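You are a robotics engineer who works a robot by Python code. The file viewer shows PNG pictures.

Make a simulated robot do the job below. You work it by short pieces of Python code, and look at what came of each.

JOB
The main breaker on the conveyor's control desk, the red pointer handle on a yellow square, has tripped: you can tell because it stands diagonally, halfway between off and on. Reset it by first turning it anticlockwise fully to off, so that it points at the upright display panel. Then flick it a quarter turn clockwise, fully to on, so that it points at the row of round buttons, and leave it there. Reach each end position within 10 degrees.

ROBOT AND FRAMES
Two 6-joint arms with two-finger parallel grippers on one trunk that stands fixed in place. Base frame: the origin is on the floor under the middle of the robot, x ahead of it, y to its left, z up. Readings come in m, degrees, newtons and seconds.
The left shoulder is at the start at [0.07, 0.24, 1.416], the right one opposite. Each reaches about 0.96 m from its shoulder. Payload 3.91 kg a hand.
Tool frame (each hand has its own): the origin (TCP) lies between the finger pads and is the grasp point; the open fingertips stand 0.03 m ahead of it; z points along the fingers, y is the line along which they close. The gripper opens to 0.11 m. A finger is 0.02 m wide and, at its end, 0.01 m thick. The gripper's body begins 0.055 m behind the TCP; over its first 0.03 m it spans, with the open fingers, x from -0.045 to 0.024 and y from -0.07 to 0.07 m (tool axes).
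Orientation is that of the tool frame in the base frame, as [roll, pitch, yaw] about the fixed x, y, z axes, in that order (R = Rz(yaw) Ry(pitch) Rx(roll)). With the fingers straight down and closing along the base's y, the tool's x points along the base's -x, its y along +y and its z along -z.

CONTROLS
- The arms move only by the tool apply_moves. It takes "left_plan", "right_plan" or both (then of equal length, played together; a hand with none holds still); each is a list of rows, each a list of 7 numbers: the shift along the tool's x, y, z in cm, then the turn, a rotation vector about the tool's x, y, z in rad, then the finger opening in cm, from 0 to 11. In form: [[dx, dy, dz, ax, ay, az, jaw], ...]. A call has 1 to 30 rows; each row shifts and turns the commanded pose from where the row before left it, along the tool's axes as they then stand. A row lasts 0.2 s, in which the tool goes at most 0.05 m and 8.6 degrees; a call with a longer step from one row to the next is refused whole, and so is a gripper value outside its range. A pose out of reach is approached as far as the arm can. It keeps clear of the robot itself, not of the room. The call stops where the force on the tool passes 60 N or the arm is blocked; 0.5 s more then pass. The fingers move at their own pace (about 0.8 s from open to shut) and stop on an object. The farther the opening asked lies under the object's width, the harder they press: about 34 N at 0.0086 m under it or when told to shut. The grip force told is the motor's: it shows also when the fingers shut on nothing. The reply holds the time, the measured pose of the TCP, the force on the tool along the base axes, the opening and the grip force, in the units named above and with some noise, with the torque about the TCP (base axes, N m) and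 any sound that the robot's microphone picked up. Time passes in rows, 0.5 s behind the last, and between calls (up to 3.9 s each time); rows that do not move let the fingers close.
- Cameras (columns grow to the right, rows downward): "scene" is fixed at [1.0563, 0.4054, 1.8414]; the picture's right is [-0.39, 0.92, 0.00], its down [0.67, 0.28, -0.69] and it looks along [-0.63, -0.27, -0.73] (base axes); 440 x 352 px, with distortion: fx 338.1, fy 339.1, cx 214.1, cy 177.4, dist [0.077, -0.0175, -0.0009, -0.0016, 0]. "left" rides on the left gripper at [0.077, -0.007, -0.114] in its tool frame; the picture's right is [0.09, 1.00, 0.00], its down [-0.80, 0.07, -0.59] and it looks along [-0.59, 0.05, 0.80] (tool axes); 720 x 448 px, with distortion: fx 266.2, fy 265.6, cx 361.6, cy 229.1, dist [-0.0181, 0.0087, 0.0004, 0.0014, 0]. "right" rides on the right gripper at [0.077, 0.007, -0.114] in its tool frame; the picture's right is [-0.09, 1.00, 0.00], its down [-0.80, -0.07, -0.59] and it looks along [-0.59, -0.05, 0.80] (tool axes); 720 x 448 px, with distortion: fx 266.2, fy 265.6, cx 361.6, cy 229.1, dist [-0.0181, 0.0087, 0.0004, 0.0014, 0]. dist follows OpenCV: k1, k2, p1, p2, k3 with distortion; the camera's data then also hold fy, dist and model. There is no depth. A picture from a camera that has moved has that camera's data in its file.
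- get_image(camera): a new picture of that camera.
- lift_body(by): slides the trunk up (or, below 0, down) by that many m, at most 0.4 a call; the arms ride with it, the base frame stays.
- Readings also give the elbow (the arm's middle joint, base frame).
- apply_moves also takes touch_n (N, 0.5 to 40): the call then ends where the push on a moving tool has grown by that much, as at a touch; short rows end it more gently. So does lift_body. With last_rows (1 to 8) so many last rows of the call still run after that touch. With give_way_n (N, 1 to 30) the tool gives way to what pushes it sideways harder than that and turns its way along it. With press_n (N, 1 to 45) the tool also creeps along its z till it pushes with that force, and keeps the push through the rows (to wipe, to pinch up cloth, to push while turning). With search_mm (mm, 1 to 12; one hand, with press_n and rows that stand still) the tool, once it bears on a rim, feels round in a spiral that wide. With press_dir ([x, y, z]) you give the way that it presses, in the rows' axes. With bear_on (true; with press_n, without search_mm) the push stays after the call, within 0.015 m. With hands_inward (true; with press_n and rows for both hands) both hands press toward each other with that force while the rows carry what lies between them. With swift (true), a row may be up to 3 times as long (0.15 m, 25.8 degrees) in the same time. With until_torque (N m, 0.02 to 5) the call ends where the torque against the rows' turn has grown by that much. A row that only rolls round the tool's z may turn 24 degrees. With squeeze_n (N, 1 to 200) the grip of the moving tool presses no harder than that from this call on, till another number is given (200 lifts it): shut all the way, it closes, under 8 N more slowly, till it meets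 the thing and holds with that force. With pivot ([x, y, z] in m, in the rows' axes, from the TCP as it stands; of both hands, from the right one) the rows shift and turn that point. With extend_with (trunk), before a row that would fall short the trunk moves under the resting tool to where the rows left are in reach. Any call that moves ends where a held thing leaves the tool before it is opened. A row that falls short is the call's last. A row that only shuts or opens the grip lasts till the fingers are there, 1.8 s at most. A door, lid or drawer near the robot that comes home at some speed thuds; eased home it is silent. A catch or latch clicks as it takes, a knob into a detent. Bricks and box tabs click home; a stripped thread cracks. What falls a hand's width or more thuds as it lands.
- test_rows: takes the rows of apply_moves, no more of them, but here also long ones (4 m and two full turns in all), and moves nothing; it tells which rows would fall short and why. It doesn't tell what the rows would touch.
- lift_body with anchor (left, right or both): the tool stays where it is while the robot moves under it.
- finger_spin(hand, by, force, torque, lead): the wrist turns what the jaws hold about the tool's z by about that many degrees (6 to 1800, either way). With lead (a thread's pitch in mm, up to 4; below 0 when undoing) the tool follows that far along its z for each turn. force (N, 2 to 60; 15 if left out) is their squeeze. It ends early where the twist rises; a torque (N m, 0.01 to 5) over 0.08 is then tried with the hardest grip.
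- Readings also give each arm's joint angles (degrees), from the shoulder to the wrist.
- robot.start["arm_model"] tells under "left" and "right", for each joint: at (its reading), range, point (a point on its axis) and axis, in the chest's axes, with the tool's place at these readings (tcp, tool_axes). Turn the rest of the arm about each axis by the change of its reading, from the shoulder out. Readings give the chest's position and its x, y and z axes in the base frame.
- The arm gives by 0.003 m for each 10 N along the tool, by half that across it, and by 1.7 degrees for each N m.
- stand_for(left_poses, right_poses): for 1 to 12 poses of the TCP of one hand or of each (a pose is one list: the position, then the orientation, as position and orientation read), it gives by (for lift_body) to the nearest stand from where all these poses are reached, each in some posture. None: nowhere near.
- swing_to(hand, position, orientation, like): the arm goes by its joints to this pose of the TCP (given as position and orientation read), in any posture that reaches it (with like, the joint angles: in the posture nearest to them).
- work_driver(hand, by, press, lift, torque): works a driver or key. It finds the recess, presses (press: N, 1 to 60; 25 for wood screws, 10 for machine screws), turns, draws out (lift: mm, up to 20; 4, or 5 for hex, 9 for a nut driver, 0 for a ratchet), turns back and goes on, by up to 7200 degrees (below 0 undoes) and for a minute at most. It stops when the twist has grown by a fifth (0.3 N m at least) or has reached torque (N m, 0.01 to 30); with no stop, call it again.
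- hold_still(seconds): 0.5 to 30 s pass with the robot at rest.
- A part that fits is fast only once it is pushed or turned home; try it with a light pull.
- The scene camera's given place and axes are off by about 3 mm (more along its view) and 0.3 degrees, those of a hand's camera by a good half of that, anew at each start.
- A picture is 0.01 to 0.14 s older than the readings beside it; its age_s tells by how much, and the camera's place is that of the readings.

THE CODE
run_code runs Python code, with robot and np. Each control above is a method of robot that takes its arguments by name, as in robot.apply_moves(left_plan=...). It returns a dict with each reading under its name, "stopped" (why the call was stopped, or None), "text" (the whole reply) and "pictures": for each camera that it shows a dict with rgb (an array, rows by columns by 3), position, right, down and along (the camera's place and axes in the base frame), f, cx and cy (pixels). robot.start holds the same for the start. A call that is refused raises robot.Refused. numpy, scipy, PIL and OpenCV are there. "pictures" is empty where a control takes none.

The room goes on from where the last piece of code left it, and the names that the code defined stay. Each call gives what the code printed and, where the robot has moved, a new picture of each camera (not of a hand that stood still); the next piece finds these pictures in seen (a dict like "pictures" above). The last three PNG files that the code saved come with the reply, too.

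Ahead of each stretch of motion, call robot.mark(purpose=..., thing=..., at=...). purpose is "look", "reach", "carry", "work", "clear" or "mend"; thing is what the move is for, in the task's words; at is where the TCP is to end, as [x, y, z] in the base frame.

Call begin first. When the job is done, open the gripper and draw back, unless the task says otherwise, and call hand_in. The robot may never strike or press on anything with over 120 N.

Request:
begin()

```text
The code runs in /workdir/runs/start0.
t: 0.0
left_position: [0.3883, 0.4531, 1.3242]
left_orientation: [180.0, 0.0, -179.9]
left_contact_force: [-0.5, 0.3, 0.8]
left_wrist_torque: [0.0, -0.01, 0.0]
left_grip_width: 0.1101
left_finger_force: 0.0
left_joint angles: [8.2, 104.5, 0.0, 125.5, 106.5, -88.3, 34.2]
left_elbow: [0.0744, 0.6381, 1.5205]
right_position: [0.7244, -0.2392, 1.1018]
right_orientation: [180.0, 0.0, -180.0]
right_contact_force: [0.1, 0.1, -0.9]
right_wrist_torque: [-0.01, 0.0, 0.02]
right_grip_width: 0.11
right_finger_force: 0.1
right_joint angles: [48.0, 0.1, 0.0, 67.7, 0.1, -115.5, 0.0]
right_elbow: [0.3884, -0.2411, 1.1602]
trunk travel left (down, up): [-0.911, 0.029]
chest position: [0.0034, 0.002, 1.4152]
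chest axes: [[1.0, 0.0, -0.0029], [0.0, 1.0, -0.0014], [0.0029, 0.0014, 1.0]]
at 0 s; pictures: scene, right, left
```

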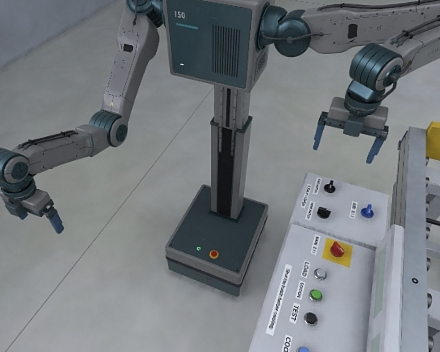

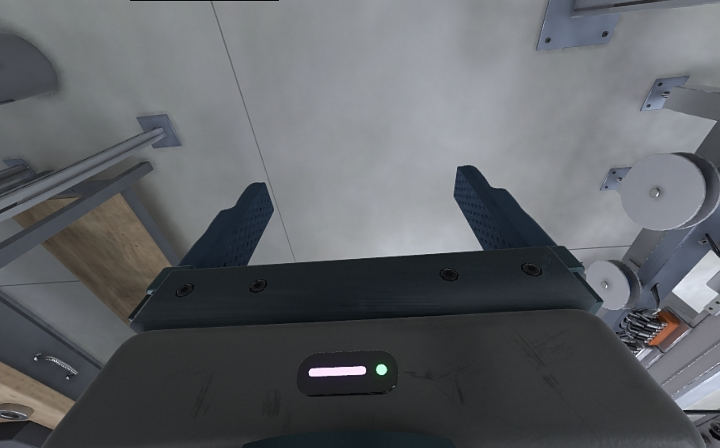

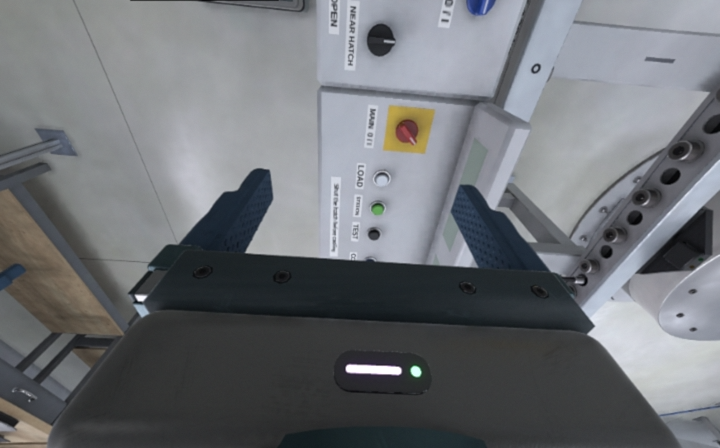

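```python
import cv2, numpy as np
from PIL import Image
S=robot.start
print(S.keys())
P=S['pictures']
for k,p in P.items():
    print(k,{a:b for a,b in p.items() if a!='rgb'})
def crop(p,x0,y0,x1,y1,s,name):
    im=p['rgb'][y0:y1,x0:x1]
    im=cv2.resize(im,None,fx=s,fy=s,interpolation=cv2.INTER_CUBIC)
    Image.fromarray(im).save(name)
crop(P['left'],370,90,450,170,12,'l.png')
crop(P['scene'],310,225,370,285,16,'s.png')
crop(P['scene'],240,140,440,352,5,'s2.png')
print(S['arm_model'])
```

```text
dict_keys(['stopped', 'text', 't', 'left_position', 'left_orientation', 'left_contact_force', 'left_wrist_torque', 'left_grip_width', 'left_finger_force', 'left_joint angles', 'left_elbow', 'right_position', 'right_orientation', 'right_contact_force', 'right_wrist_torque', 'right_grip_width', 'right_finger_force', 'right_joint angles', 'right_elbow', 'trunk travel left (down, up)', 'chest position', 'chest axes', 'pictures', 'arm_model'])
scene {'position': array([1.0563, 0.4054, 1.8414]), 'right': array([-0.3879,  0.9217,  0.    ]), 'down': array([ 0.6709,  0.2824, -0.6856]), 'along': array([-0.632 , -0.266 , -0.7279]), 'f': 338.1, 'cx': 214.1, 'cy': 177.4, 'fy': 339.1, 'dist': array([ 0.077 , -0.0175, -0.0009, -0.0016,  0.    ]), 'model': 'radial', 'age_s': 0.043}
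right {'position': array([ 0.6481, -0.2309,  1.2155]), 'right': array([ 0.0891,  0.9961, -0.001 ]), 'down': array([ 0.8015, -0.071 ,  0.5938]), 'along': array([ 0.5914, -0.0537, -0.8046]), 'f': 266.2, 'cx': 361.6, 'cy': 229.1, 'fy': 265.6, 'dist': array([-0.0181,  0.0087,  0.0004,  0.0014,  0.    ]), 'model': 'radial', 'age_s': 0.026}
left {'position': array([0.3104, 0.4444, 1.4382]), 'right': array([-8.780e-02,  9.961e-01,  1.000e-04]), 'down': array([0.8018, 0.0705, 0.5934]), 'along': array([ 0.5911,  0.0522, -0.8049]), 'f': 266.2, 'cx': 361.6, 'cy': 229.1, 'fy': 265.6, 'dist': array([-0.0181,  0.0087,  0.0004,  0.0014,  0.    ]), 'model': 'radial', 'age_s': 0.038}
{'left': {'at': [8.22, 104.54, 0.0, 125.47, 106.48, -88.34, 34.18], 'range': [[-66.0, 170.0], [-23.0, 147.0], [0.0, 0.0], [2.0, 144.0], [-164.0, 164.0], [-115.0, 115.0], [-172.0, 172.0]], 'point': [[0.066, 0.1639, 0.0011], [0.066, 0.2381, 0.0012], [0.0615, 0.3571, 0.0319], [0.0707, 0.6348, 0.1065], [0.1769, 0.5859, 0.1092], [0.3793, 0.4484, 0.1029], [0.3796, 0.4485, 0.0479]], 'axis': [[0.0, -1.0, -0.0014], [0.9893, -0.0002, 0.1459], [0.0, 0.0, 0.0], [0.1412, 0.2523, -0.9573], [-0.827, 0.5616, 0.0261], [-0.5619, -0.8272, -0.0046], [-0.005, -0.0022, 1.0]], 'slides': [False, False, False, False, False, False, False], 'tcp': [0.3803, 0.4488, -0.0871], 'tool_axes': [[-1.0, 0.0002, -0.005], [0.0002, 1.0, 0.0022], [0.005, 0.0022, -1.0]]}, 'right': {'at': [48.01, 0.07, 0.0, 67.7, 0.09, -115.52, 0.03], 'range': [[-66.0, 170.0], [-23.0, 147.0], [0.0, 0.0], [2.0, 144.0], [-164.0, 164.0], [-115.0, 115.0], [-172.0, 172.0]], 'point': [[0.066, -0.1677, 0.0007], [0.066, -0.2419, 0.0006], [0.1576, -0.242, -0.0815], [0.3848, -0.2421, -0.258], [0.4972, -0.2422, -0.2257], [0.7174, -0.2424, -0.1189], [0.7178, -0.2423, -0.1739]],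 'axis': [[0.0, -1.0, -0.0014], [-0.6669, 0.001, -0.7451], [0.0, 0.0, 0.0], [-0.0009, -1.0, -0.0006], [0.8998, -0.001, 0.4363], [-0.0002, -1.0, -0.002], [0.0061, 0.002, -1.0]], 'slides': [False, False, False, False, False, False, False], 'tcp': [0.7186, -0.242, -0.3089], 'tool_axes': [[-1.0, 0.0007, -0.0061], [0.0007, 1.0, 0.002], [0.0061, 0.002, -1.0]]}}
at 0 s; pictures: l.png, s.png, s2.png
```

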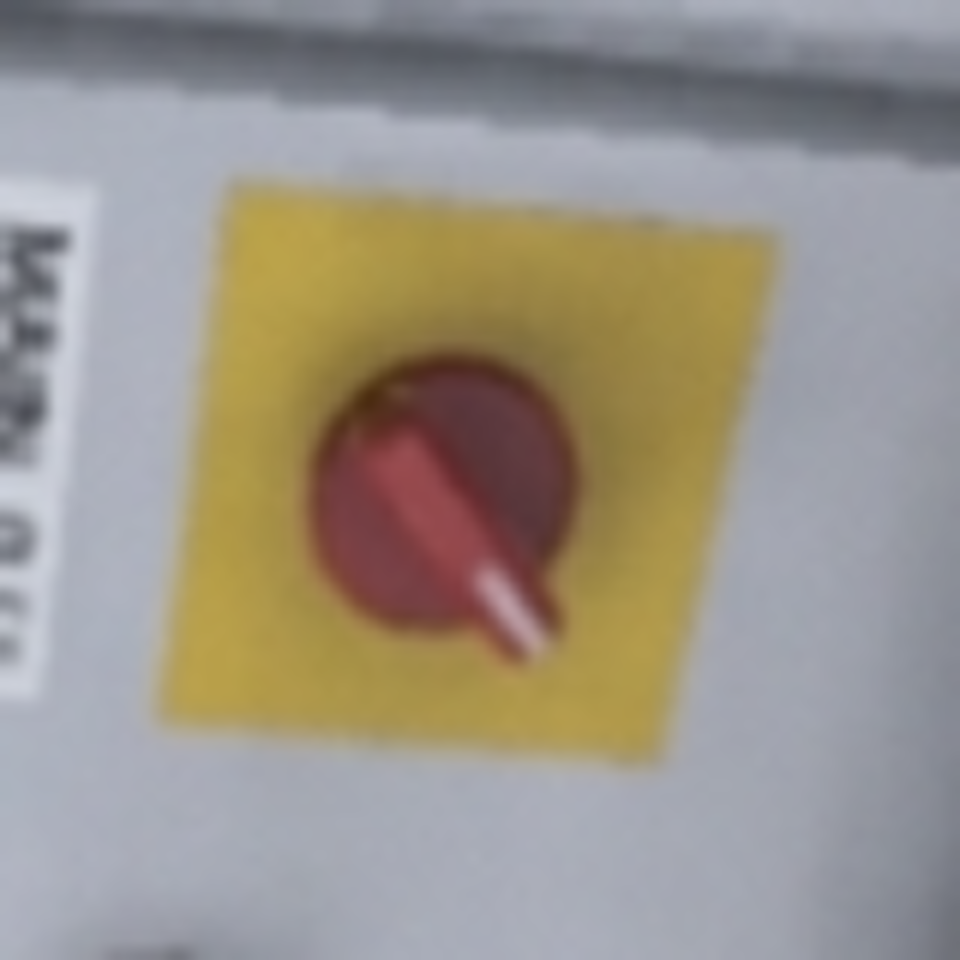

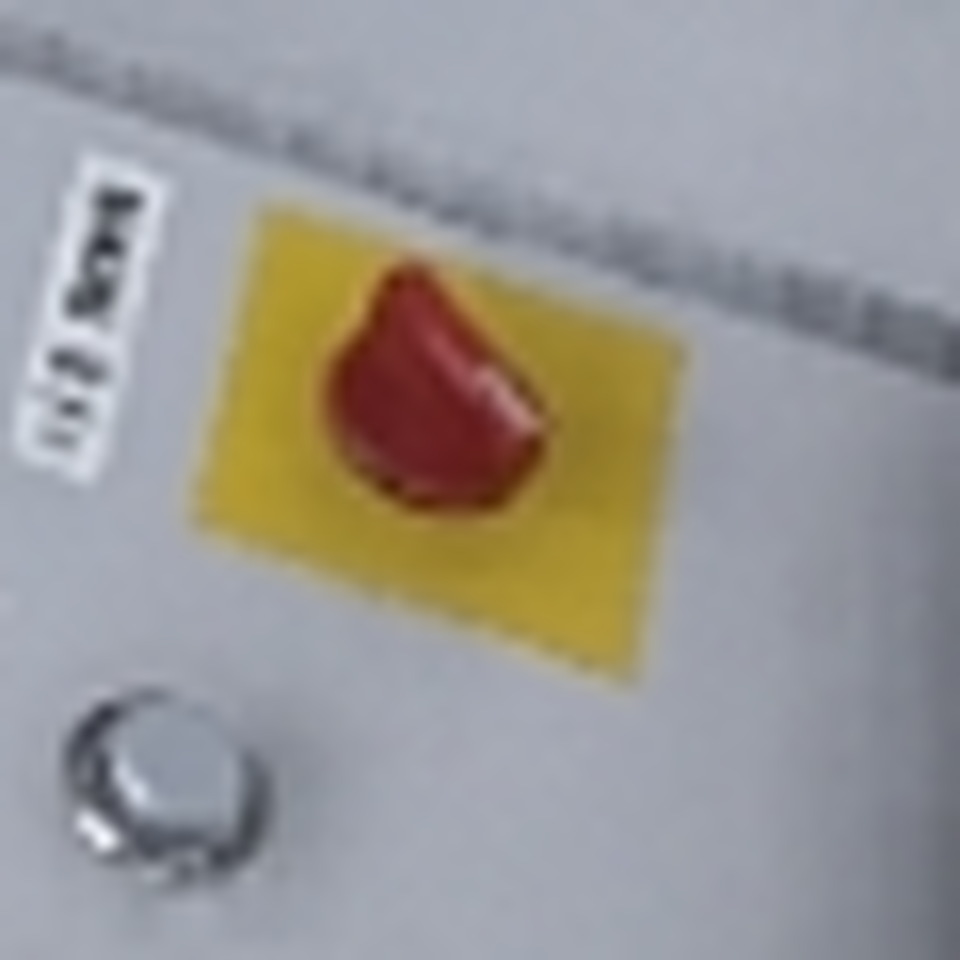

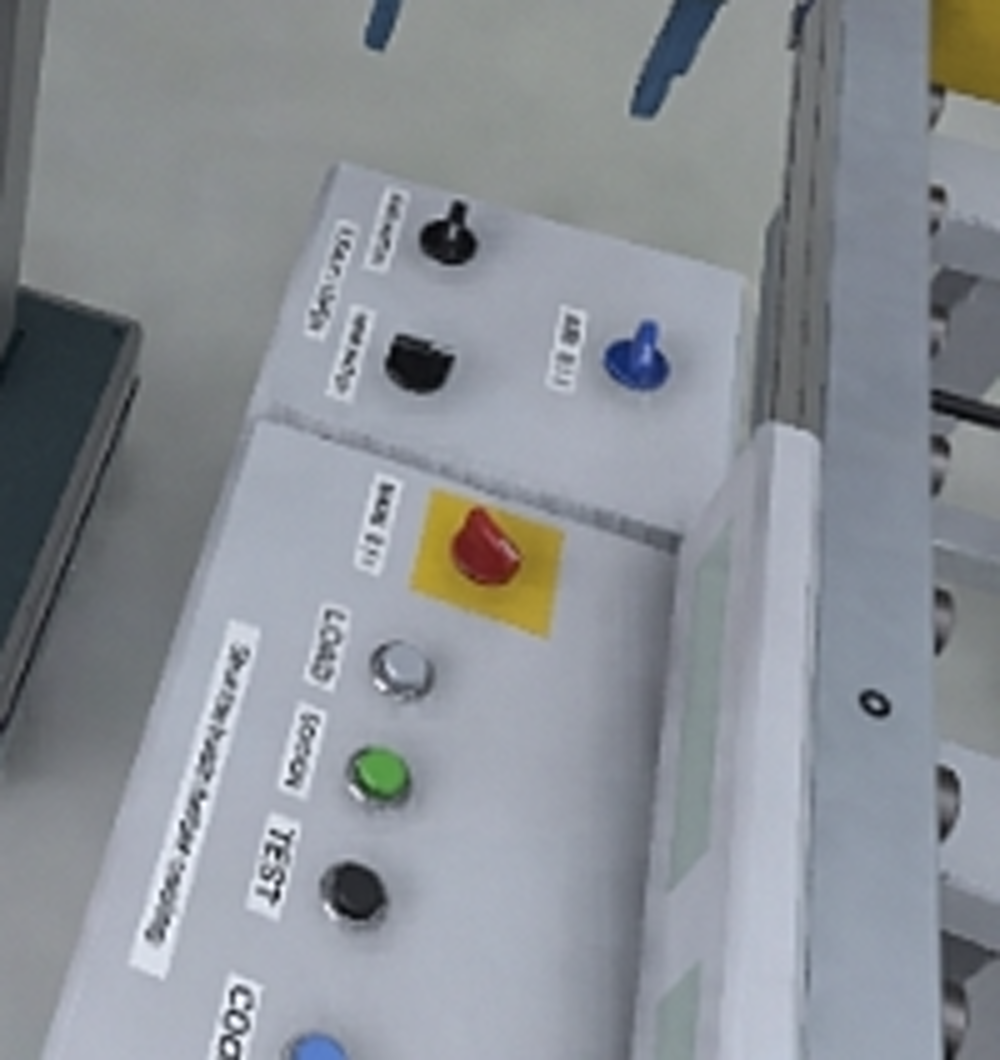

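```python
def ray(p,u,v):
    K=np.array([[p['f'],0,p['cx']],[0,p['fy'],p['cy']],[0,0,1]])
    x,y=cv2.undistortPoints(np.array([[[u,v]]],float),K,np.array(p['dist']))[0,0]
    d=x*p['right']+y*p['down']+p['along']
    return np.array(p['position']),d/np.linalg.norm(d)
def tri(*rs):
    A=np.zeros((3,3));b=np.zeros(3)
    for o,d in rs:
        M=np.eye(3)-np.outer(d,d);A+=M;b+=M@o
    X=np.linalg.solve(A,b)
    return X,[np.linalg.norm(np.cross(X-o,d)) for o,d in rs]
def proj(p,X):
    X=np.atleast_2d(X)-p['position']
    c=np.stack([X@p['right'],X@p['down'],X@p['along']],1)
    K=np.array([[p['f'],0,p['cx']],[0,p['fy'],p['cy']],[0,0,1]])
    return cv2.projectPoints(c,np.zeros(3),np.zeros(3),K,np.array(p['dist']))[0][:,0]
def onz(r,z):
    o,d=r;return o+d*(z-o[2])/d[2]
L=lambda u,v:ray(P['left'],370+(u+.5)/12-.5,90+(v+.5)/12-.5)
Sc=lambda u,v:ray(P['scene'],310+(u+.5)/16-.5,225+(v+.5)/16-.5)
np.set_printoptions(precision=4,suppress=True)
for n,a,b in [('c1',(228,178),(258,200)),('c2',(782,235),(690,340)),('c3',(660,768),(637,688)),('c4',(157,720),(190,522)),('white tip',(540,650),(535,428)),('white in',(483,572),(480,372)),('tail',(385,432),(412,265))]:
    print(n,*tri(L(*a),Sc(*b)))
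for n,a,b in [('load',(382,178),(320.5,273)),('green',(377.5,209),(316,294.5)),('test',(374,234),(311,318)),('panel top',(529,125),(404,227)),('deskcorner',(320,88),(291,224))]:
    print(n,*tri(ray(P['left'],*a),ray(P['scene'],*b)))
crop(P['left'],300,0,580,280,4,'l.png')
```

```text
c1 [0.398  0.4941 0.9725] [np.float64(0.0016974307204424511), np.float64(0.001697430720442615)]
c2 [0.3983 0.5705 0.9739] [np.float64(0.0011824315658284193), np.float64(0.001182431565828444)]
c3 [0.4735 0.5709 0.9735] [np.float64(0.0012714272718609997), np.float64(0.0012714272718608328)]
c4 [0.4724 0.4946 0.9744] [np.float64(0.0015823679380449701), np.float64(0.0015823679380451575)]
white tip [0.4485 0.5429 1.0019] [np.float64(0.0012245605372341835), np.float64(0.0012245605372340773)]
white in [0.4393 0.5332 0.9998] [np.float64(0.001536434949113869), np.float64(0.001536434949113878)]
tail [0.4221 0.5177 1.0002] [np.float64(0.0004575681571809012), np.float64(0.00045756815718084743)]
load [0.5253 0.5005 0.9788] [np.float64(0.0013878183409329547), np.float64(0.0013878183409327131)]
green [0.5924 0.5003 0.9817] [np.float64(0.0012682777630041273), np.float64(0.001268277763003895)]
test [0.6569 0.5004 0.9809] [np.float64(0.0014799313579763693), np.float64(0.001479931357976442)]
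panel top [0.3822 0.6589 1.0978] [np.float64(0.00027440290104592134), np.float64(0.0002744029010460167)]
deskcorner [0.3851 0.3849 0.9634] [np.float64(0.000756745389931354), np.float64(0.0007567453899314)]
at 0 s; pictures: l.png
```

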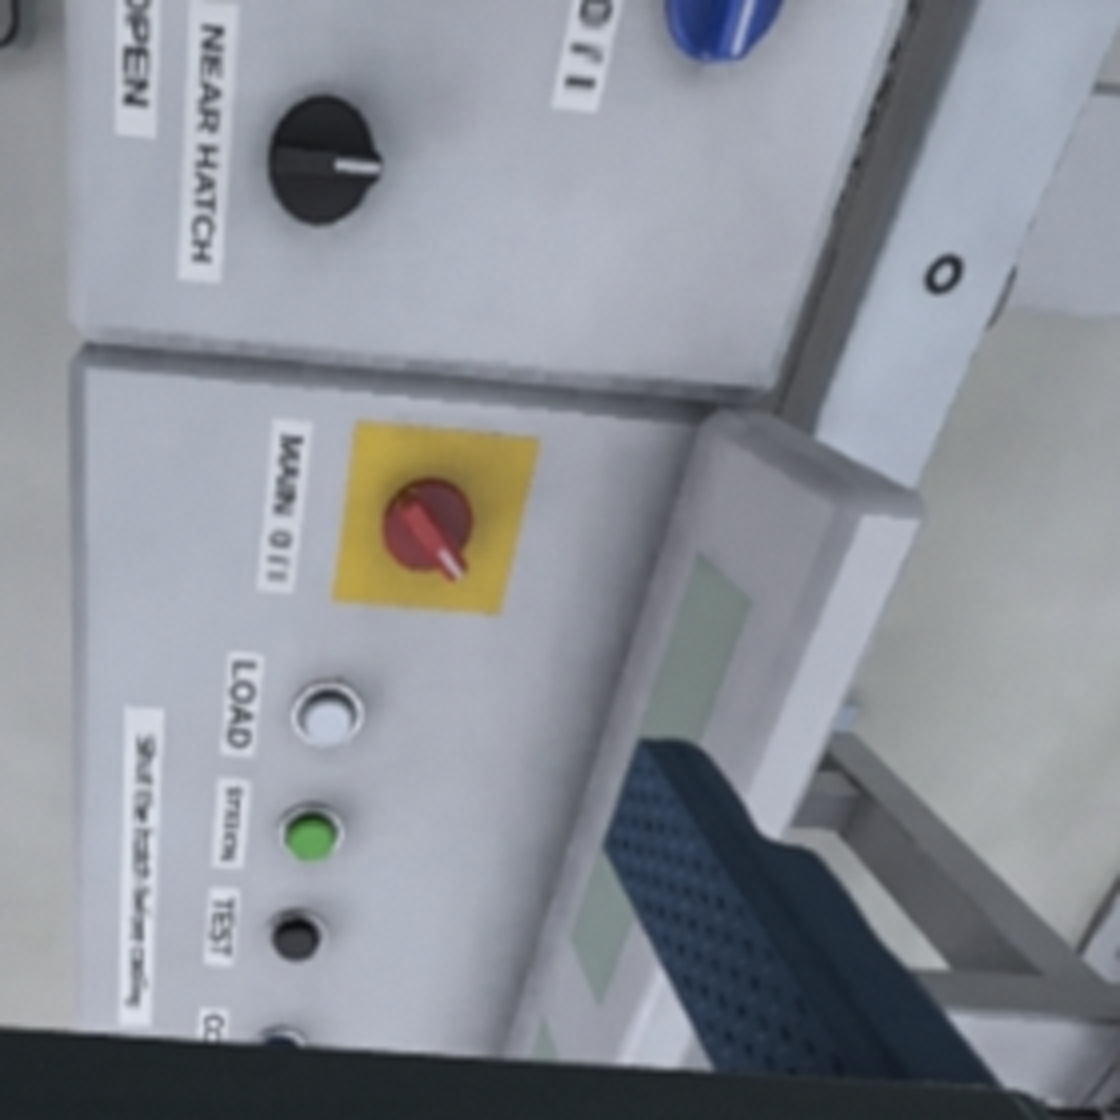

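```python
from scipy.spatial.transform import Rotation as Ro
from scipy.optimize import least_squares
L4=lambda u,v:ray(P['left'],300+(u+.5)/4-.5,(v+.5)/4-.5)
S5=lambda u,v:ray(P['scene'],240+(u+.5)/5-.5,140+(v+.5)/5-.5)
for n,a,b in [('ring',(943,273),(874,703)),('ptop front',(862,512),(772,428)),('ptop back',(920,520),(820,440)),('pbot',(705,425),(680,548)),('disp1',(750,600),(733,515)),('disp2',(700,553),(700,565)),('black',(370,166),(447,358))]:
    print(n,*tri(L4(*a),S5(*b)))
print(onz(L4(705,425),.973),onz(L4(510,1040),.973))
AM=S['arm_model']['left']
def fk(q,r=S):
    pts=[np.array(p) for p in AM['point']];ax=[np.array(a) for a in AM['axis']]
    T=np.eye(4);out=[]
    for i in range(7):
        out.append(T[:3,:3]@pts[i]+T[:3,3])
        if np.linalg.norm(ax[i])<.5: continue
        R=Ro.from_rotvec(ax[i]/np.linalg.norm(ax[i])*np.radians(q[i]-AM['at'][i])).as_matrix()
        M=np.eye(4);M[:3,:3]=R;M[:3,3]=pts[i]-R@pts[i];T=T@M
    C=np.array(r['chest axes']).T;c=np.array(r['chest position'])
    return C@(T[:3,:3]@AM['tcp']+T[:3,3])+c, C@T[:3,:3]@np.array(AM['tool_axes']).T,[C@o+c for o in out]
def Rt(a): return Ro.from_euler('xyz',[180,0,180+a],degrees=True)
def ik(p,R,q0):
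    def f(q):
        a,b,_=fk(q);return np.r_[a-p,.3*Ro.from_matrix(b.T@R.as_matrix()).as_rotvec(),1e-3*q[2]]
    return least_squares(f,q0).x
q=np.array(S['left_joint angles'])
for z,a in [(1.2,30),(1.1,45),(1.015,45),(1.015,90),(1.015,0),(1.15,0)]:
    q=ik(np.array([.4355,.5325,z]),Rt(a),q);print(z,a,q.round(1),fk(q)[2][3],fk(q)[2][5])
crop(P['scene'],220,0,440,352,3,'s2.png')
crop(P['left'],360,0,720,340,3,'l.png')
```

```text
ring [0.3335 0.7918 0.821 ] [np.float64(0.0027201247374628945), np.float64(0.002720124737462715)]
ptop front [0.3866 0.6378 1.1005] [np.float64(0.003006641028035114), np.float64(0.0030066410280349693)]
ptop back [0.3869 0.6583 1.1014] [np.float64(0.0011746115409203178), np.float64(0.0011746115409205593)]
pbot [0.3868 0.6321 0.9786] [np.float64(0.002694807524772438), np.float64(0.0026948075247722183)]
disp1 [0.4262 0.6307 1.0697] [np.float64(0.0017236726795253265), np.float64(0.0017236726795256437)]
disp2 [0.4256 0.6307 1.019 ] [np.float64(0.0012273565700620678), np.float64(0.0012273565700619232)]
black [0.3137 0.4848 0.9931] [np.float64(0.0017120005528687566), np.float64(0.0017120005528686029)]
[0.3875 0.6373 0.973 ] [0.7282 0.6373 0.973 ]
1.2 30 [  4.8  79.1  -0.  111.3  81.5 -98.4  51.1] [0.0958 0.6426 1.34  ] [0.4355 0.5325 1.39  ]
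1.1 45 [ -0.9  67.7   0.  108.3  68.4 -96.   62. ] [0.0868 0.6194 1.26  ] [0.4355 0.5325 1.29  ]
1.015 45 [ -2.7  56.5  -0.  102.7  56.7 -94.3  55.6] [0.0787 0.582  1.189 ] [0.4355 0.5325 1.205 ]
1.015 90 [ -2.7  56.5  -0.  102.7  56.7 -94.3 100.6] [0.0787 0.582  1.189 ] [0.4355 0.5325 1.205 ]
1.015 0 [ -2.7  56.5   0.  102.7  56.7 -94.3  10.6] [0.0787 0.5821 1.189 ] [0.4354 0.5325 1.205 ]
1.15 0 [  1.1  74.2   0.  110.3  75.5 -96.5  19.6] [0.0915 0.6346 1.3045] [0.4354 0.5325 1.34  ]
at 0 s; pictures: s2.png, l.png
```

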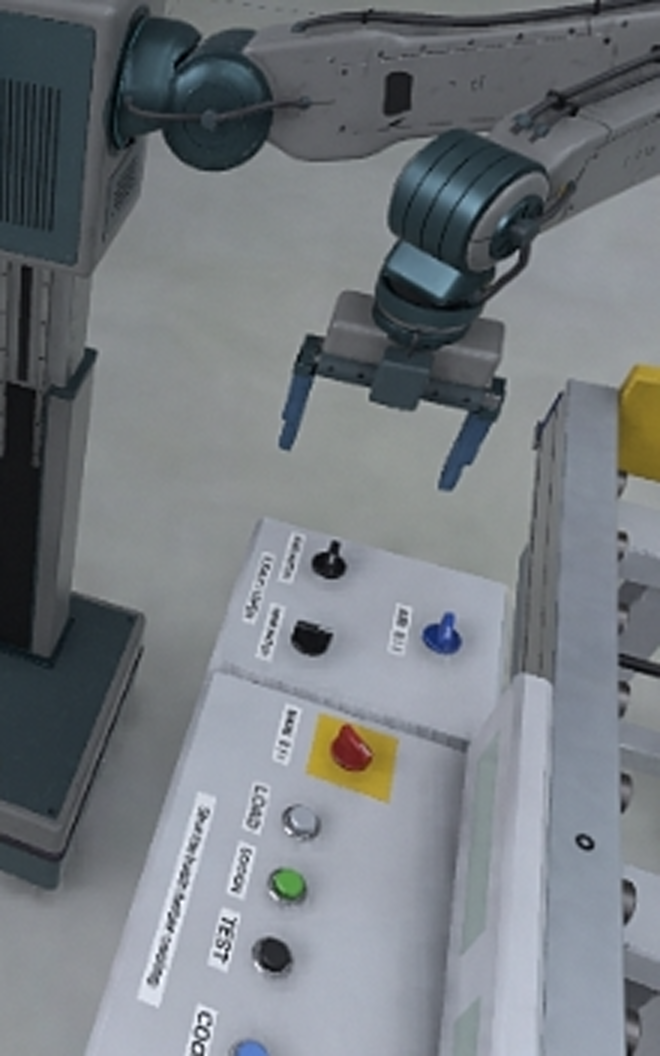

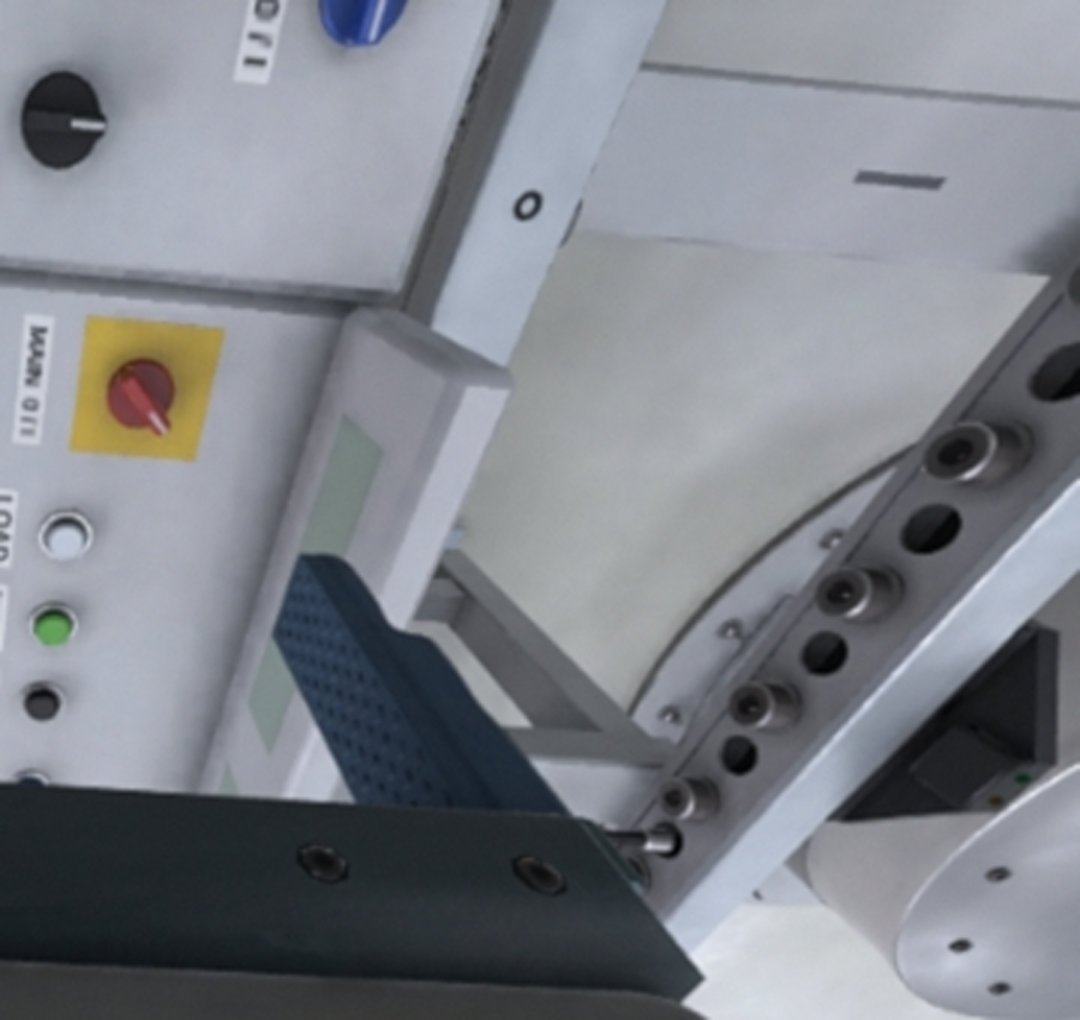

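```python
cmd={'p':np.array(S['left_position']),'R':Ro.from_euler('xyz',S['left_orientation'],degrees=True),'j':11.0}
def rows_to(p,R,j,n,ease=True):
    p0,R0,j0=cmd['p'],cmd['R'],cmd['j'];rv=(R0.inv()*R).as_rotvec()
    rows=[];pp,Rp=p0,R0
    for i in range(1,n+1):
        s=i/n
        if ease: s=.5-.5*np.cos(np.pi*s)
        pi=p0+(np.array(p)-p0)*s;Ri=R0*Ro.from_rotvec(rv*s)
        rows.append([*map(float,Rp.inv().apply(pi-pp)*100),*map(float,(Rp.inv()*Ri).as_rotvec()),float(j0+(j-j0)*s)])
        pp,Rp=pi,Ri
    return rows
def show(r):
    print('\n'.join(l for l in r['text'].split('\n') if not l.startswith('right_')))
tp=np.array([.4350,.5320,1.065])
rows=rows_to(tp,Rt(45),4.0,11)
print(robot.test_rows(left_plan=rows)['text'])
robot.mark(purpose='reach',thing='main breaker handle',at=tp.tolist())
r=robot.apply_moves(left_plan=rows);cmd.update(p=tp,R=Rt(45),j=4.0);show(r)
```

```text
left hand would fall short: row 4 (row 4: the arm can't take that pose from this posture; short by 0.033 m and 5.0 degrees; another posture of the arm reaches the last pose; with extend_with the robot looks for a place from which the rows are in reach)
t: 1.9
left_position: [0.3962, 0.4638, 1.284]
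left_orientation: [179.9, 0.0, -173.1]
left_contact_force: [0.6, 1.1, 0.6]
left_wrist_torque: [0.02, 0.01, -0.03]
left_grip_width: 0.098
left_finger_force: 0.2
left_joint angles: [11.0, 88.9, 0.0, 124.7, 95.2, -99.7, 42.1]
left_elbow: [0.0908, 0.6499, 1.4124]
left hand out of reach, approached as far as the arm can: row 3 (row 3: the arm can't take that pose from this posture; short by 0.006 m and 1.0 degrees)
left joints allow a turn about the tool's z of: [210.0, -130.0]
trunk travel left (down, up): [-0.911, 0.029]
chest position: [0.006, 0.0024, 1.4192]
chest axes: [[1.0, 0.0, -0.0031], [0.0, 1.0, -0.0016], [0.0031, 0.0016, 1.0]]
at 2 s; pictures: scene, left
```

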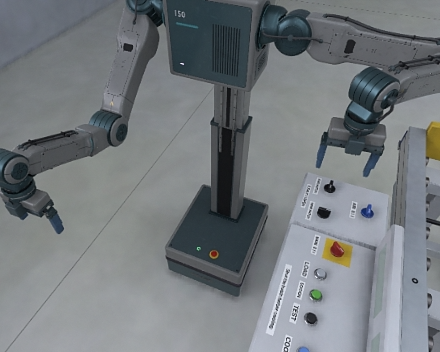

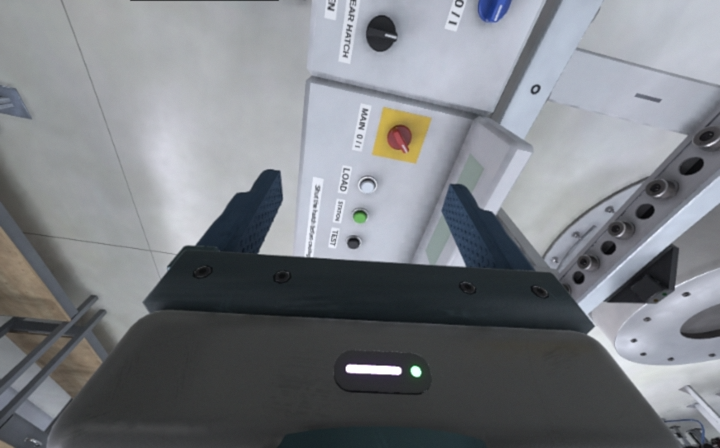

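```python
def sync(r):
    cmd.update(p=np.array(r['left_position']),R=Ro.from_euler('xyz',r['left_orientation'],degrees=True),j=r['left_grip_width']*100)
sync(r)
print(robot.test_rows(left_plan=rows_to(tp,Rt(45),4.0,11))['text'])
print(robot.test_rows(left_plan=rows_to(tp,Rt(45),4.0,7,False))['text'])
q=np.array(r['left_joint angles'])
print(fk(q,r)[0])
for s in np.linspace(0,1,21):
    p=cmd['p']+(tp-cmd['p'])*s
    q=ik(p-np.array([.0026,0,.004]),Rt(7+38*s),q);print(round(s,2),p,q.round(1),np.linalg.norm(fk(q,r)[0]-p).round(4))
print(robot.stand_for(left_poses=[[.435,.532,z,180,0,180+a] for z,a in [(1.065,45),(1.015,45),(1.015,90),(1.015,0),(1.12,0)]]))
```

```text
left hand would fall short: row 3 (row 3: the arm can't take that pose from this posture; short by 0.022 m and 4.0 degrees; another posture of the arm reaches the last pose; with extend_with the robot looks for a place from which the rows are in reach)
left hand would fall short: row 1 (row 1: the arm can't take that pose from this posture; short by 0.022 m and 4.0 degrees; another posture of the arm reaches the last pose; with extend_with the robot looks for a place from which the rows are in reach)
[0.3944 0.4626 1.288 ]
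0.0 [0.3962 0.4638 1.284 ] [  9.6  89.8   0.  124.3  95.3 -98.   41.7] 0.0004
0.05 [0.3981 0.4672 1.2731] [  7.6  89.9  -0.  123.8  94.2 -96.5  42.9] 0.0009
0.1 [0.4001 0.4706 1.2621] [  5.6  90.    0.  123.3  93.1 -94.9  44.2] 0.0017
0.15 [0.402  0.474  1.2511] [  3.7  90.    0.  122.7  92.  -93.4  45.5] 0.0023
0.2 [0.404  0.4774 1.2402] [  1.8  90.   -0.  122.1  90.9 -91.9  46.7] 0.0026
0.25 [0.4059 0.4808 1.2292] [ -0.1  90.    0.  121.5  89.9 -90.3  48. ] 0.0026
0.3 [0.4078 0.4843 1.2183] [ -2.   90.    0.  120.9  89.  -88.6  49.3] 0.0024
0.35 [0.4098 0.4877 1.2073] [ -3.8  90.    0.  120.2  88.1 -87.   50.6] 0.002
0.4 [0.4117 0.4911 1.1964] [ -5.7  90.    0.  119.5  87.3 -85.2  51.8] 0.0013
0.45 [0.4137 0.4945 1.1854] [ -7.4  90.    0.  118.8  86.4 -83.6  53.1] 0.0005
0.5 [0.4156 0.4979 1.1745] [ -5.4  85.    0.  118.   83.  -87.6  53.9] 0.0004
0.55 [0.4175 0.5013 1.1635] [ -4.5  81.5  -0.  117.   80.4 -89.8  54.6] 0.0004
0.6 [0.4195 0.5047 1.1526] [ -4.1  78.8  -0.  116.1  78.2 -91.2  55.4] 0.0004
0.65 [0.4214 0.5081 1.1417] [ -3.9  76.5   0.  115.1  76.1 -92.2  56. ] 0.0004
0.7 [0.4234 0.5115 1.1307] [ -3.7  74.3   0.  114.   74.1 -92.9  56.7] 0.0004
0.75 [0.4253 0.515  1.1198] [ -3.6  72.3   0.  112.9  72.2 -93.5  57.3] 0.0004
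0.8 [0.4272 0.5184 1.1088] [ -3.4  70.3   0.  111.7  70.4 -93.9  57.8] 0.0004
0.85 [0.4292 0.5218 1.0978] [ -3.3  68.5  -0.  110.5  68.6 -94.2  58.3] 0.0004
0.9 [0.4311 0.5252 1.0869] [ -3.2  66.7   0.  109.2  66.9 -94.4  58.8] 0.0004
0.95 [0.4331 0.5286 1.0759] [ -3.   65.   -0.  107.9  65.2 -94.6  59.3] 0.0004
1.0 [0.435 0.532 1.065] [ -2.9  63.3   0.  106.5  63.6 -94.6  59.8] 0.0004
{'stopped': None, 'text': 'by: 0.0', 'by': 0.0, 'pictures': {}}
at 2 s; pictures: scene
```

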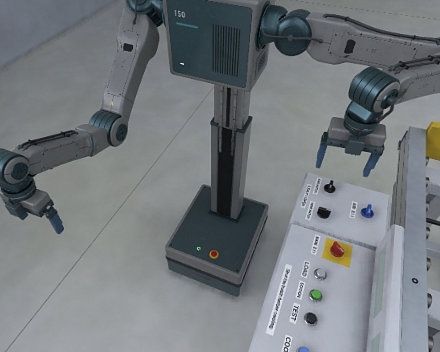

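```python
def rows_path(ps,Rs,js):
    rows=[];pp,Rp=cmd['p'],cmd['R']
    for pi,Ri,j in zip(ps,Rs,js):
        rows.append([*map(float,Rp.inv().apply(pi-pp)*100),*map(float,(Rp.inv()*Ri).as_rotvec()),float(j)]);pp,Rp=pi,Ri
    return rows
n=11
ss=.5-.5*np.cos(np.pi*np.arange(1,n+1)/n)
d=tp-cmd['p'];rv=(cmd['R'].inv()*Rt(45)).as_rotvec()
ps=[cmd['p']+d*np.array([1-(1-s)**1.5,s**1.8,s]) for s in ss]
rows=rows_path(ps,[cmd['R']*Ro.from_rotvec(rv*s) for s in ss],cmd['j']+(4-cmd['j'])*ss)
t=robot.test_rows(left_plan=rows);print(t)
if 'fall short' not in t['text']:
    robot.mark(purpose='reach',thing='main breaker handle',at=tp.tolist())
    r=robot.apply_moves(left_plan=rows);cmd.update(p=tp,R=Rt(45),j=4.0);show(r)
```

```text
{'stopped': None, 'text': 'every row is in reach', 'every row is in reach': '', 'pictures': {}}
t: 5.3
left_position: [0.4334, 0.532, 1.0665]
left_orientation: [180.0, 0.1, -135.2]
left_contact_force: [0.4, 0.1, -0.4]
left_wrist_torque: [0.0, 0.02, -0.04]
left_grip_width: 0.041
left_finger_force: 0.2
left_joint angles: [-43.4, 114.5, 0.0, 107.9, 96.2, -41.5, 69.9]
left_elbow: [0.2022, 0.6147, 1.5241]
left joints allow a turn about the tool's z of: [240.0, -100.0]
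trunk travel left (down, up): [-0.911, 0.029]
chest position: [0.0033, 0.0018, 1.4159]
chest axes: [[1.0, 0.0, -0.0029], [0.0, 1.0, -0.0016], [0.0029, 0.0016, 1.0]]
at 5 s; pictures: scene, left
```

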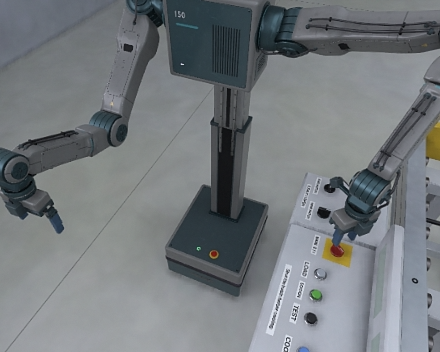

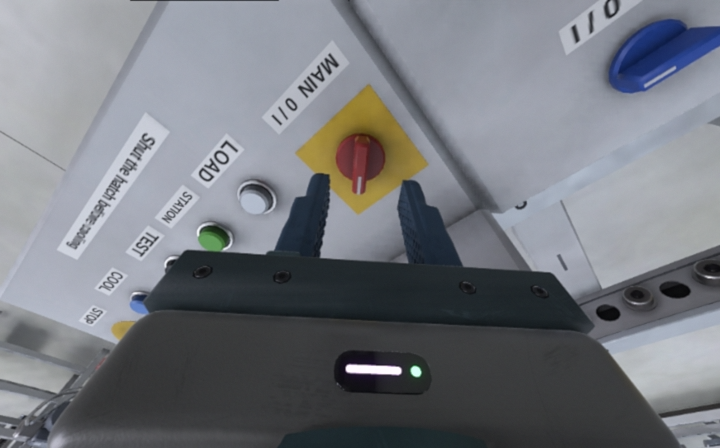

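```python
P1=dict(seen);r1=r
crop(P1['left'],285,75,445,225,7,'l.png')
crop(P1['scene'],300,190,400,290,10,'s.png')
print({a:b for a,b in P1['left'].items() if a!='rgb'})
```

```text
{'position': array([0.3828, 0.4717, 1.1815]), 'right': array([-0.764 ,  0.6452, -0.0018]), 'down': array([0.5171, 0.614 , 0.5964]), 'along': array([ 0.386 ,  0.4547, -0.8027]), 'f': 266.2, 'cx': 361.6, 'cy': 229.1, 'fy': 265.6, 'dist': array([-0.0181,  0.0087,  0.0004,  0.0014,  0.    ]), 'model': 'radial', 'age_s': 0.049}
at 5 s; pictures: l.png, s.png
```

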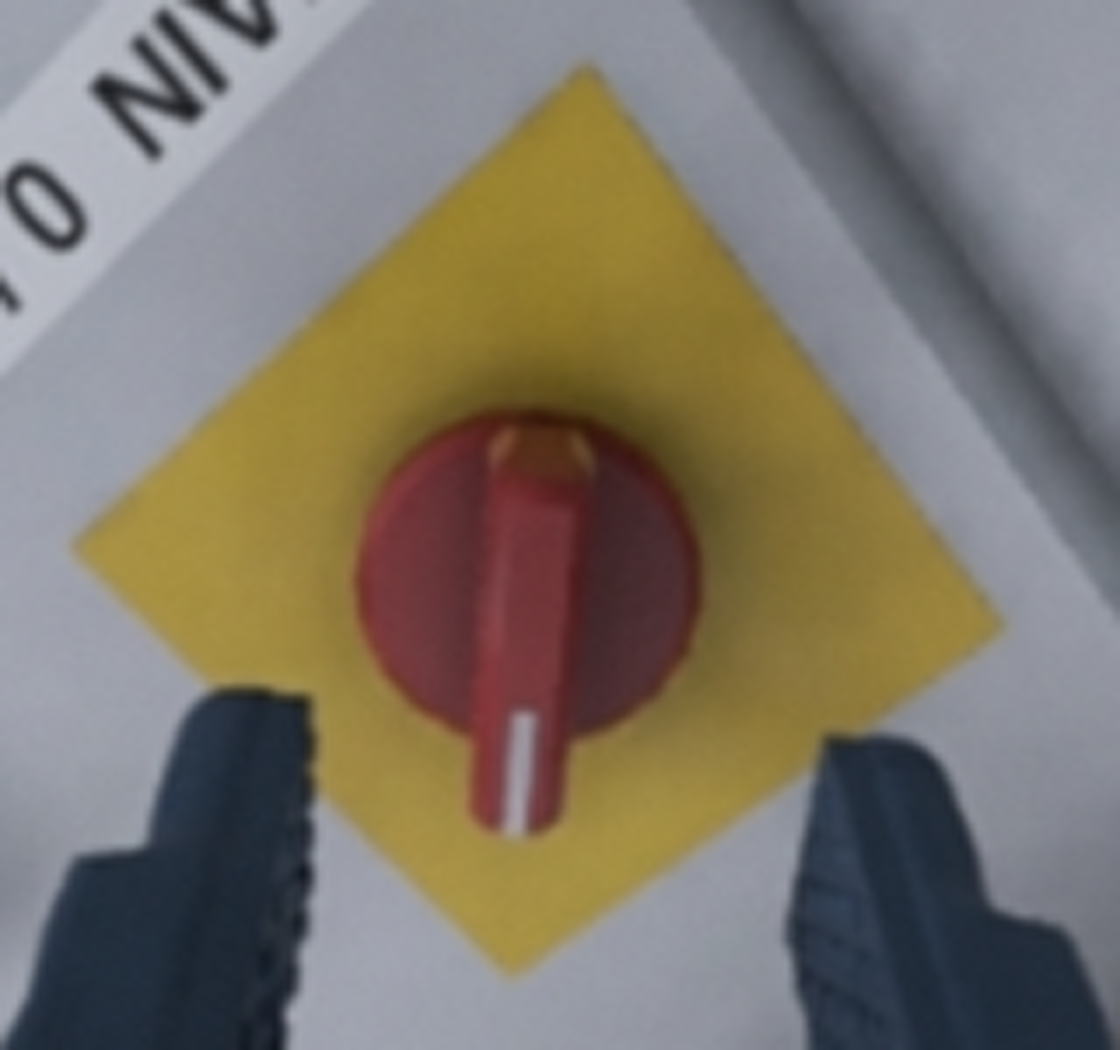

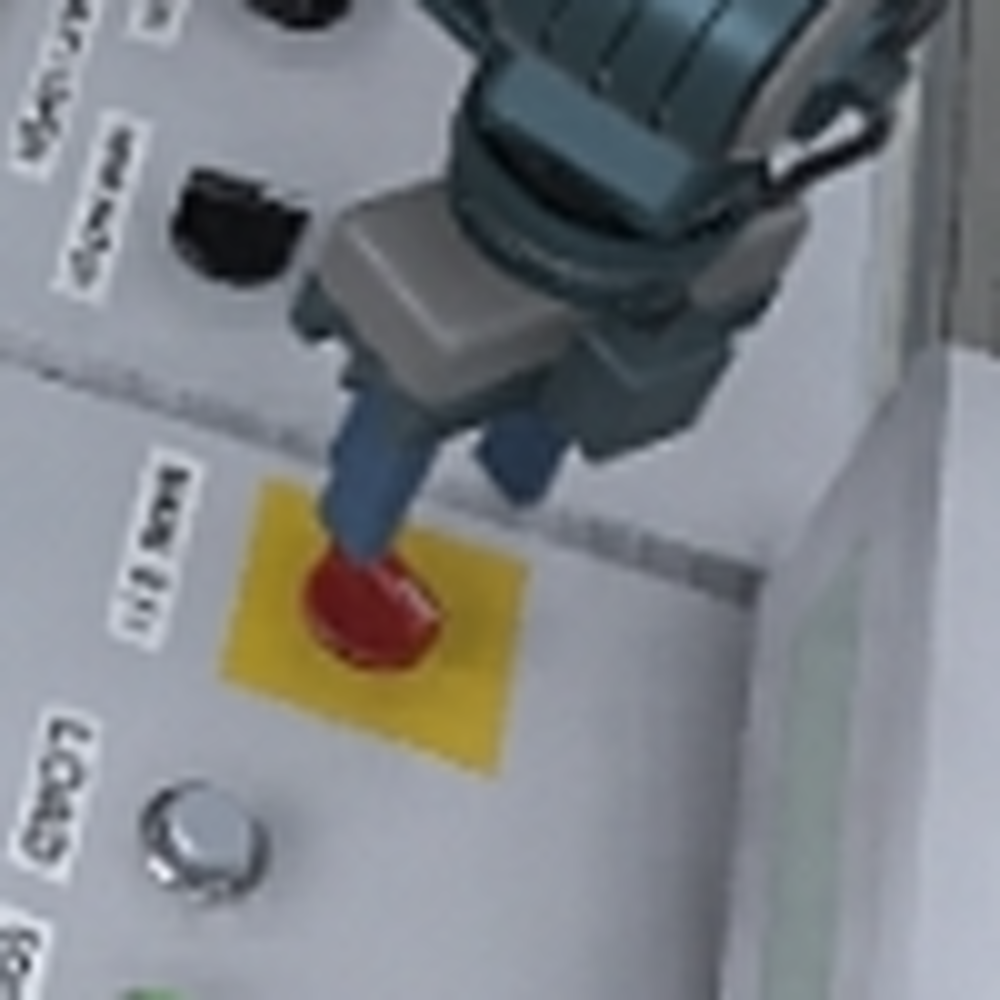

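```python
N=lambda u,v:ray(P1['left'],285+(u+.5)/7-.5,75+(v+.5)/7-.5)
cs=[]
for n,a,b,c in [('c1',(228,178),(258,200),(587,58)),('c2',(782,235),(690,340),(1008,626)),('c3',(660,768),(637,688),(512,982)),('c4',(157,720),(190,522),(68,546)),('white tip',(540,650),(535,428),(515,835)),('white in',(483,572),(480,372),(525,712)),('tail',(385,432),(412,265),(540,505))]:
    X,e=tri(L(*a),Sc(*b),N(*c));print(n,X,np.round(e,4),tri(L(*a),N(*c))[0],tri(Sc(*b),N(*c))[0],onz(N(*c),.9735 if n[0]=='c' else 1.001))
    if n[0]=='c':cs.append(onz(N(*c),.9735))
print(np.mean(cs,0))
for z in (.975,.98,.985):
    pts=np.array([onz(N(*c),z) for c in [(355,580),(703,580),(535,408),(410,460),(660,465),(400,695),(660,690),(465,738),(575,742)]])
    f=least_squares(lambda v:np.linalg.norm(pts[:,:2]-v[:2],axis=1)-v[2],[.43,.53,.02]);print(z,f.x,f.fun)
print('bar sides',onz(N(478,620),.997),onz(N(580,628),.997))
Rm=Ro.from_euler('xyz',r1['left_orientation'],degrees=True);pm=np.array(r1['left_position'])
for c in [(311,697),(826,736)]:
    print('finger',Rm.inv().apply(onz(N(*c),pm[2]-.03)-pm))
```

```text
c1 [0.3979 0.4947 0.9725] [0.0011 0.0023 0.0012] [0.3974 0.4955 0.9762] [0.3977 0.4942 0.9721] [0.3976 0.4958 0.9735]
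c2 [0.398  0.5712 0.9747] [0.0003 0.0022 0.002 ] [0.3967 0.5694 0.9825] [0.3979 0.5711 0.9746] [0.3974 0.5739 0.9735]
c3 [0.4737 0.5715 0.9749] [0.0008 0.0023 0.002 ] [0.4698 0.5691 0.9844] [0.4742 0.5712 0.9755] [0.4749 0.5745 0.9735]
c4 [0.473  0.4949 0.9754] [0.0014 0.002  0.0011] [0.4658 0.4938 0.9934] [0.4735 0.4942 0.976 ] [0.4747 0.4959 0.9735]
white tip [0.4487 0.5436 1.003 ] [0.0006 0.0021 0.0018] [0.4454 0.5418 1.0121] [0.4491 0.5433 1.0035] [0.4498 0.5464 1.001 ]
white in [0.4393 0.534  1.0007] [0.0007 0.0025 0.0019] [0.4363 0.5326 1.0102] [0.4396 0.5336 1.001 ] [0.4394 0.5359 1.001 ]
tail [0.4228 0.5182 1.0015] [0.0011 0.0012 0.0017] [0.42   0.5164 1.0129] [0.4236 0.5182 1.0027] [0.4239 0.5199 1.001 ]
[0.4361 0.535  0.9735]
0.975 [0.4371 0.5336 0.0203] [-0.0002 -0.0002  0.0004 -0.0004  0.0002  0.0001 -0.0002  0.0002 -0.    ]
0.98 [0.4358 0.5321 0.0198] [-0.0002 -0.0002  0.0004 -0.0004  0.0002  0.0001 -0.0002  0.0002 -0.    ]
0.985 [0.4345 0.5306 0.0193] [-0.0002 -0.0002  0.0003 -0.0003  0.0002  0.0001 -0.0002  0.0002 -0.    ]
bar sides [0.4376 0.5262 0.997 ] [0.4301 0.5337 0.997 ]
finger [ 0.0097 -0.0207  0.03  ]
finger [0.0099 0.0231 0.03  ]
at 5 s; pictures: none, as the robot has not moved
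```

```python
sync(r1);cmd['j']=4.0
g=np.array([.4365,.5315,1.0165])
rows=rows_to(g,Rt(45),2.6,6,False)
t=robot.test_rows(left_plan=rows+[[0,0,0,0,0,-np.pi/4,2.6],[0,0,0,0,0,np.pi/2,2.6]]);print(t['text'])
if 'fall short' not in t['text']:
    robot.mark(purpose='reach',thing='main breaker handle',at=g.tolist())
    r=robot.apply_moves(left_plan=rows,touch_n=5);cmd.update(p=g,R=Rt(45),j=2.6);show(r)
```

```text
every row is in reach
t: 8.2
left_position: [0.4343, 0.5306, 1.0179]
left_orientation: [-179.9, -0.2, -135.3]
left_contact_force: [-0.4, -1.0, -0.6]
left_wrist_torque: [0.01, -0.01, -0.02]
left_grip_width: 0.0257
left_finger_force: 0.1
left_joint angles: [-55.5, 122.0, 0.0, 104.0, 101.1, -29.1, 69.4]
left_elbow: [0.2597, 0.5887, 1.5238]
left joints allow a turn about the tool's z of: [240.0, -100.0]
trunk travel left (down, up): [-0.912, 0.028]
chest position: [0.005, 0.0019, 1.4167]
chest axes: [[1.0, -0.0001, -0.0034], [0.0001, 1.0, -0.0014], [0.0034, 0.0014, 1.0]]
stopped in row 6 (left hand): the force on the tool changed by as much as was asked; the commanded pose now lies on the row's line, as far along as the tool got
at 8 s; pictures: scene, left
```

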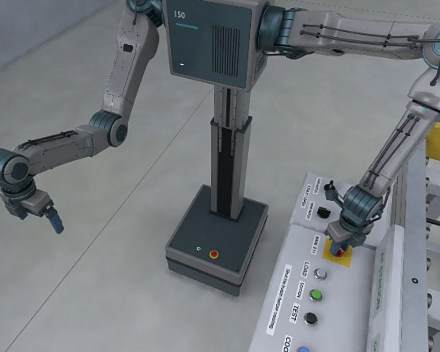

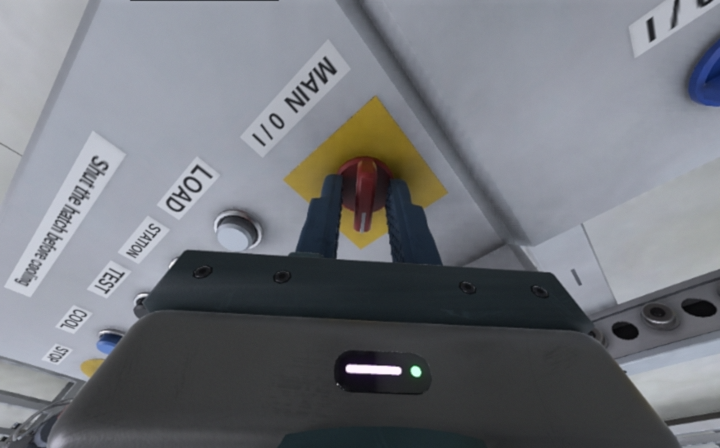

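```python
P2=dict(seen);r2=r
crop(P2['left'],275,85,455,255,6,'l.png')
crop(P2['scene'],300,200,390,290,10,'s.png')
```

```text
at 8 s; pictures: l.png, s.png
```

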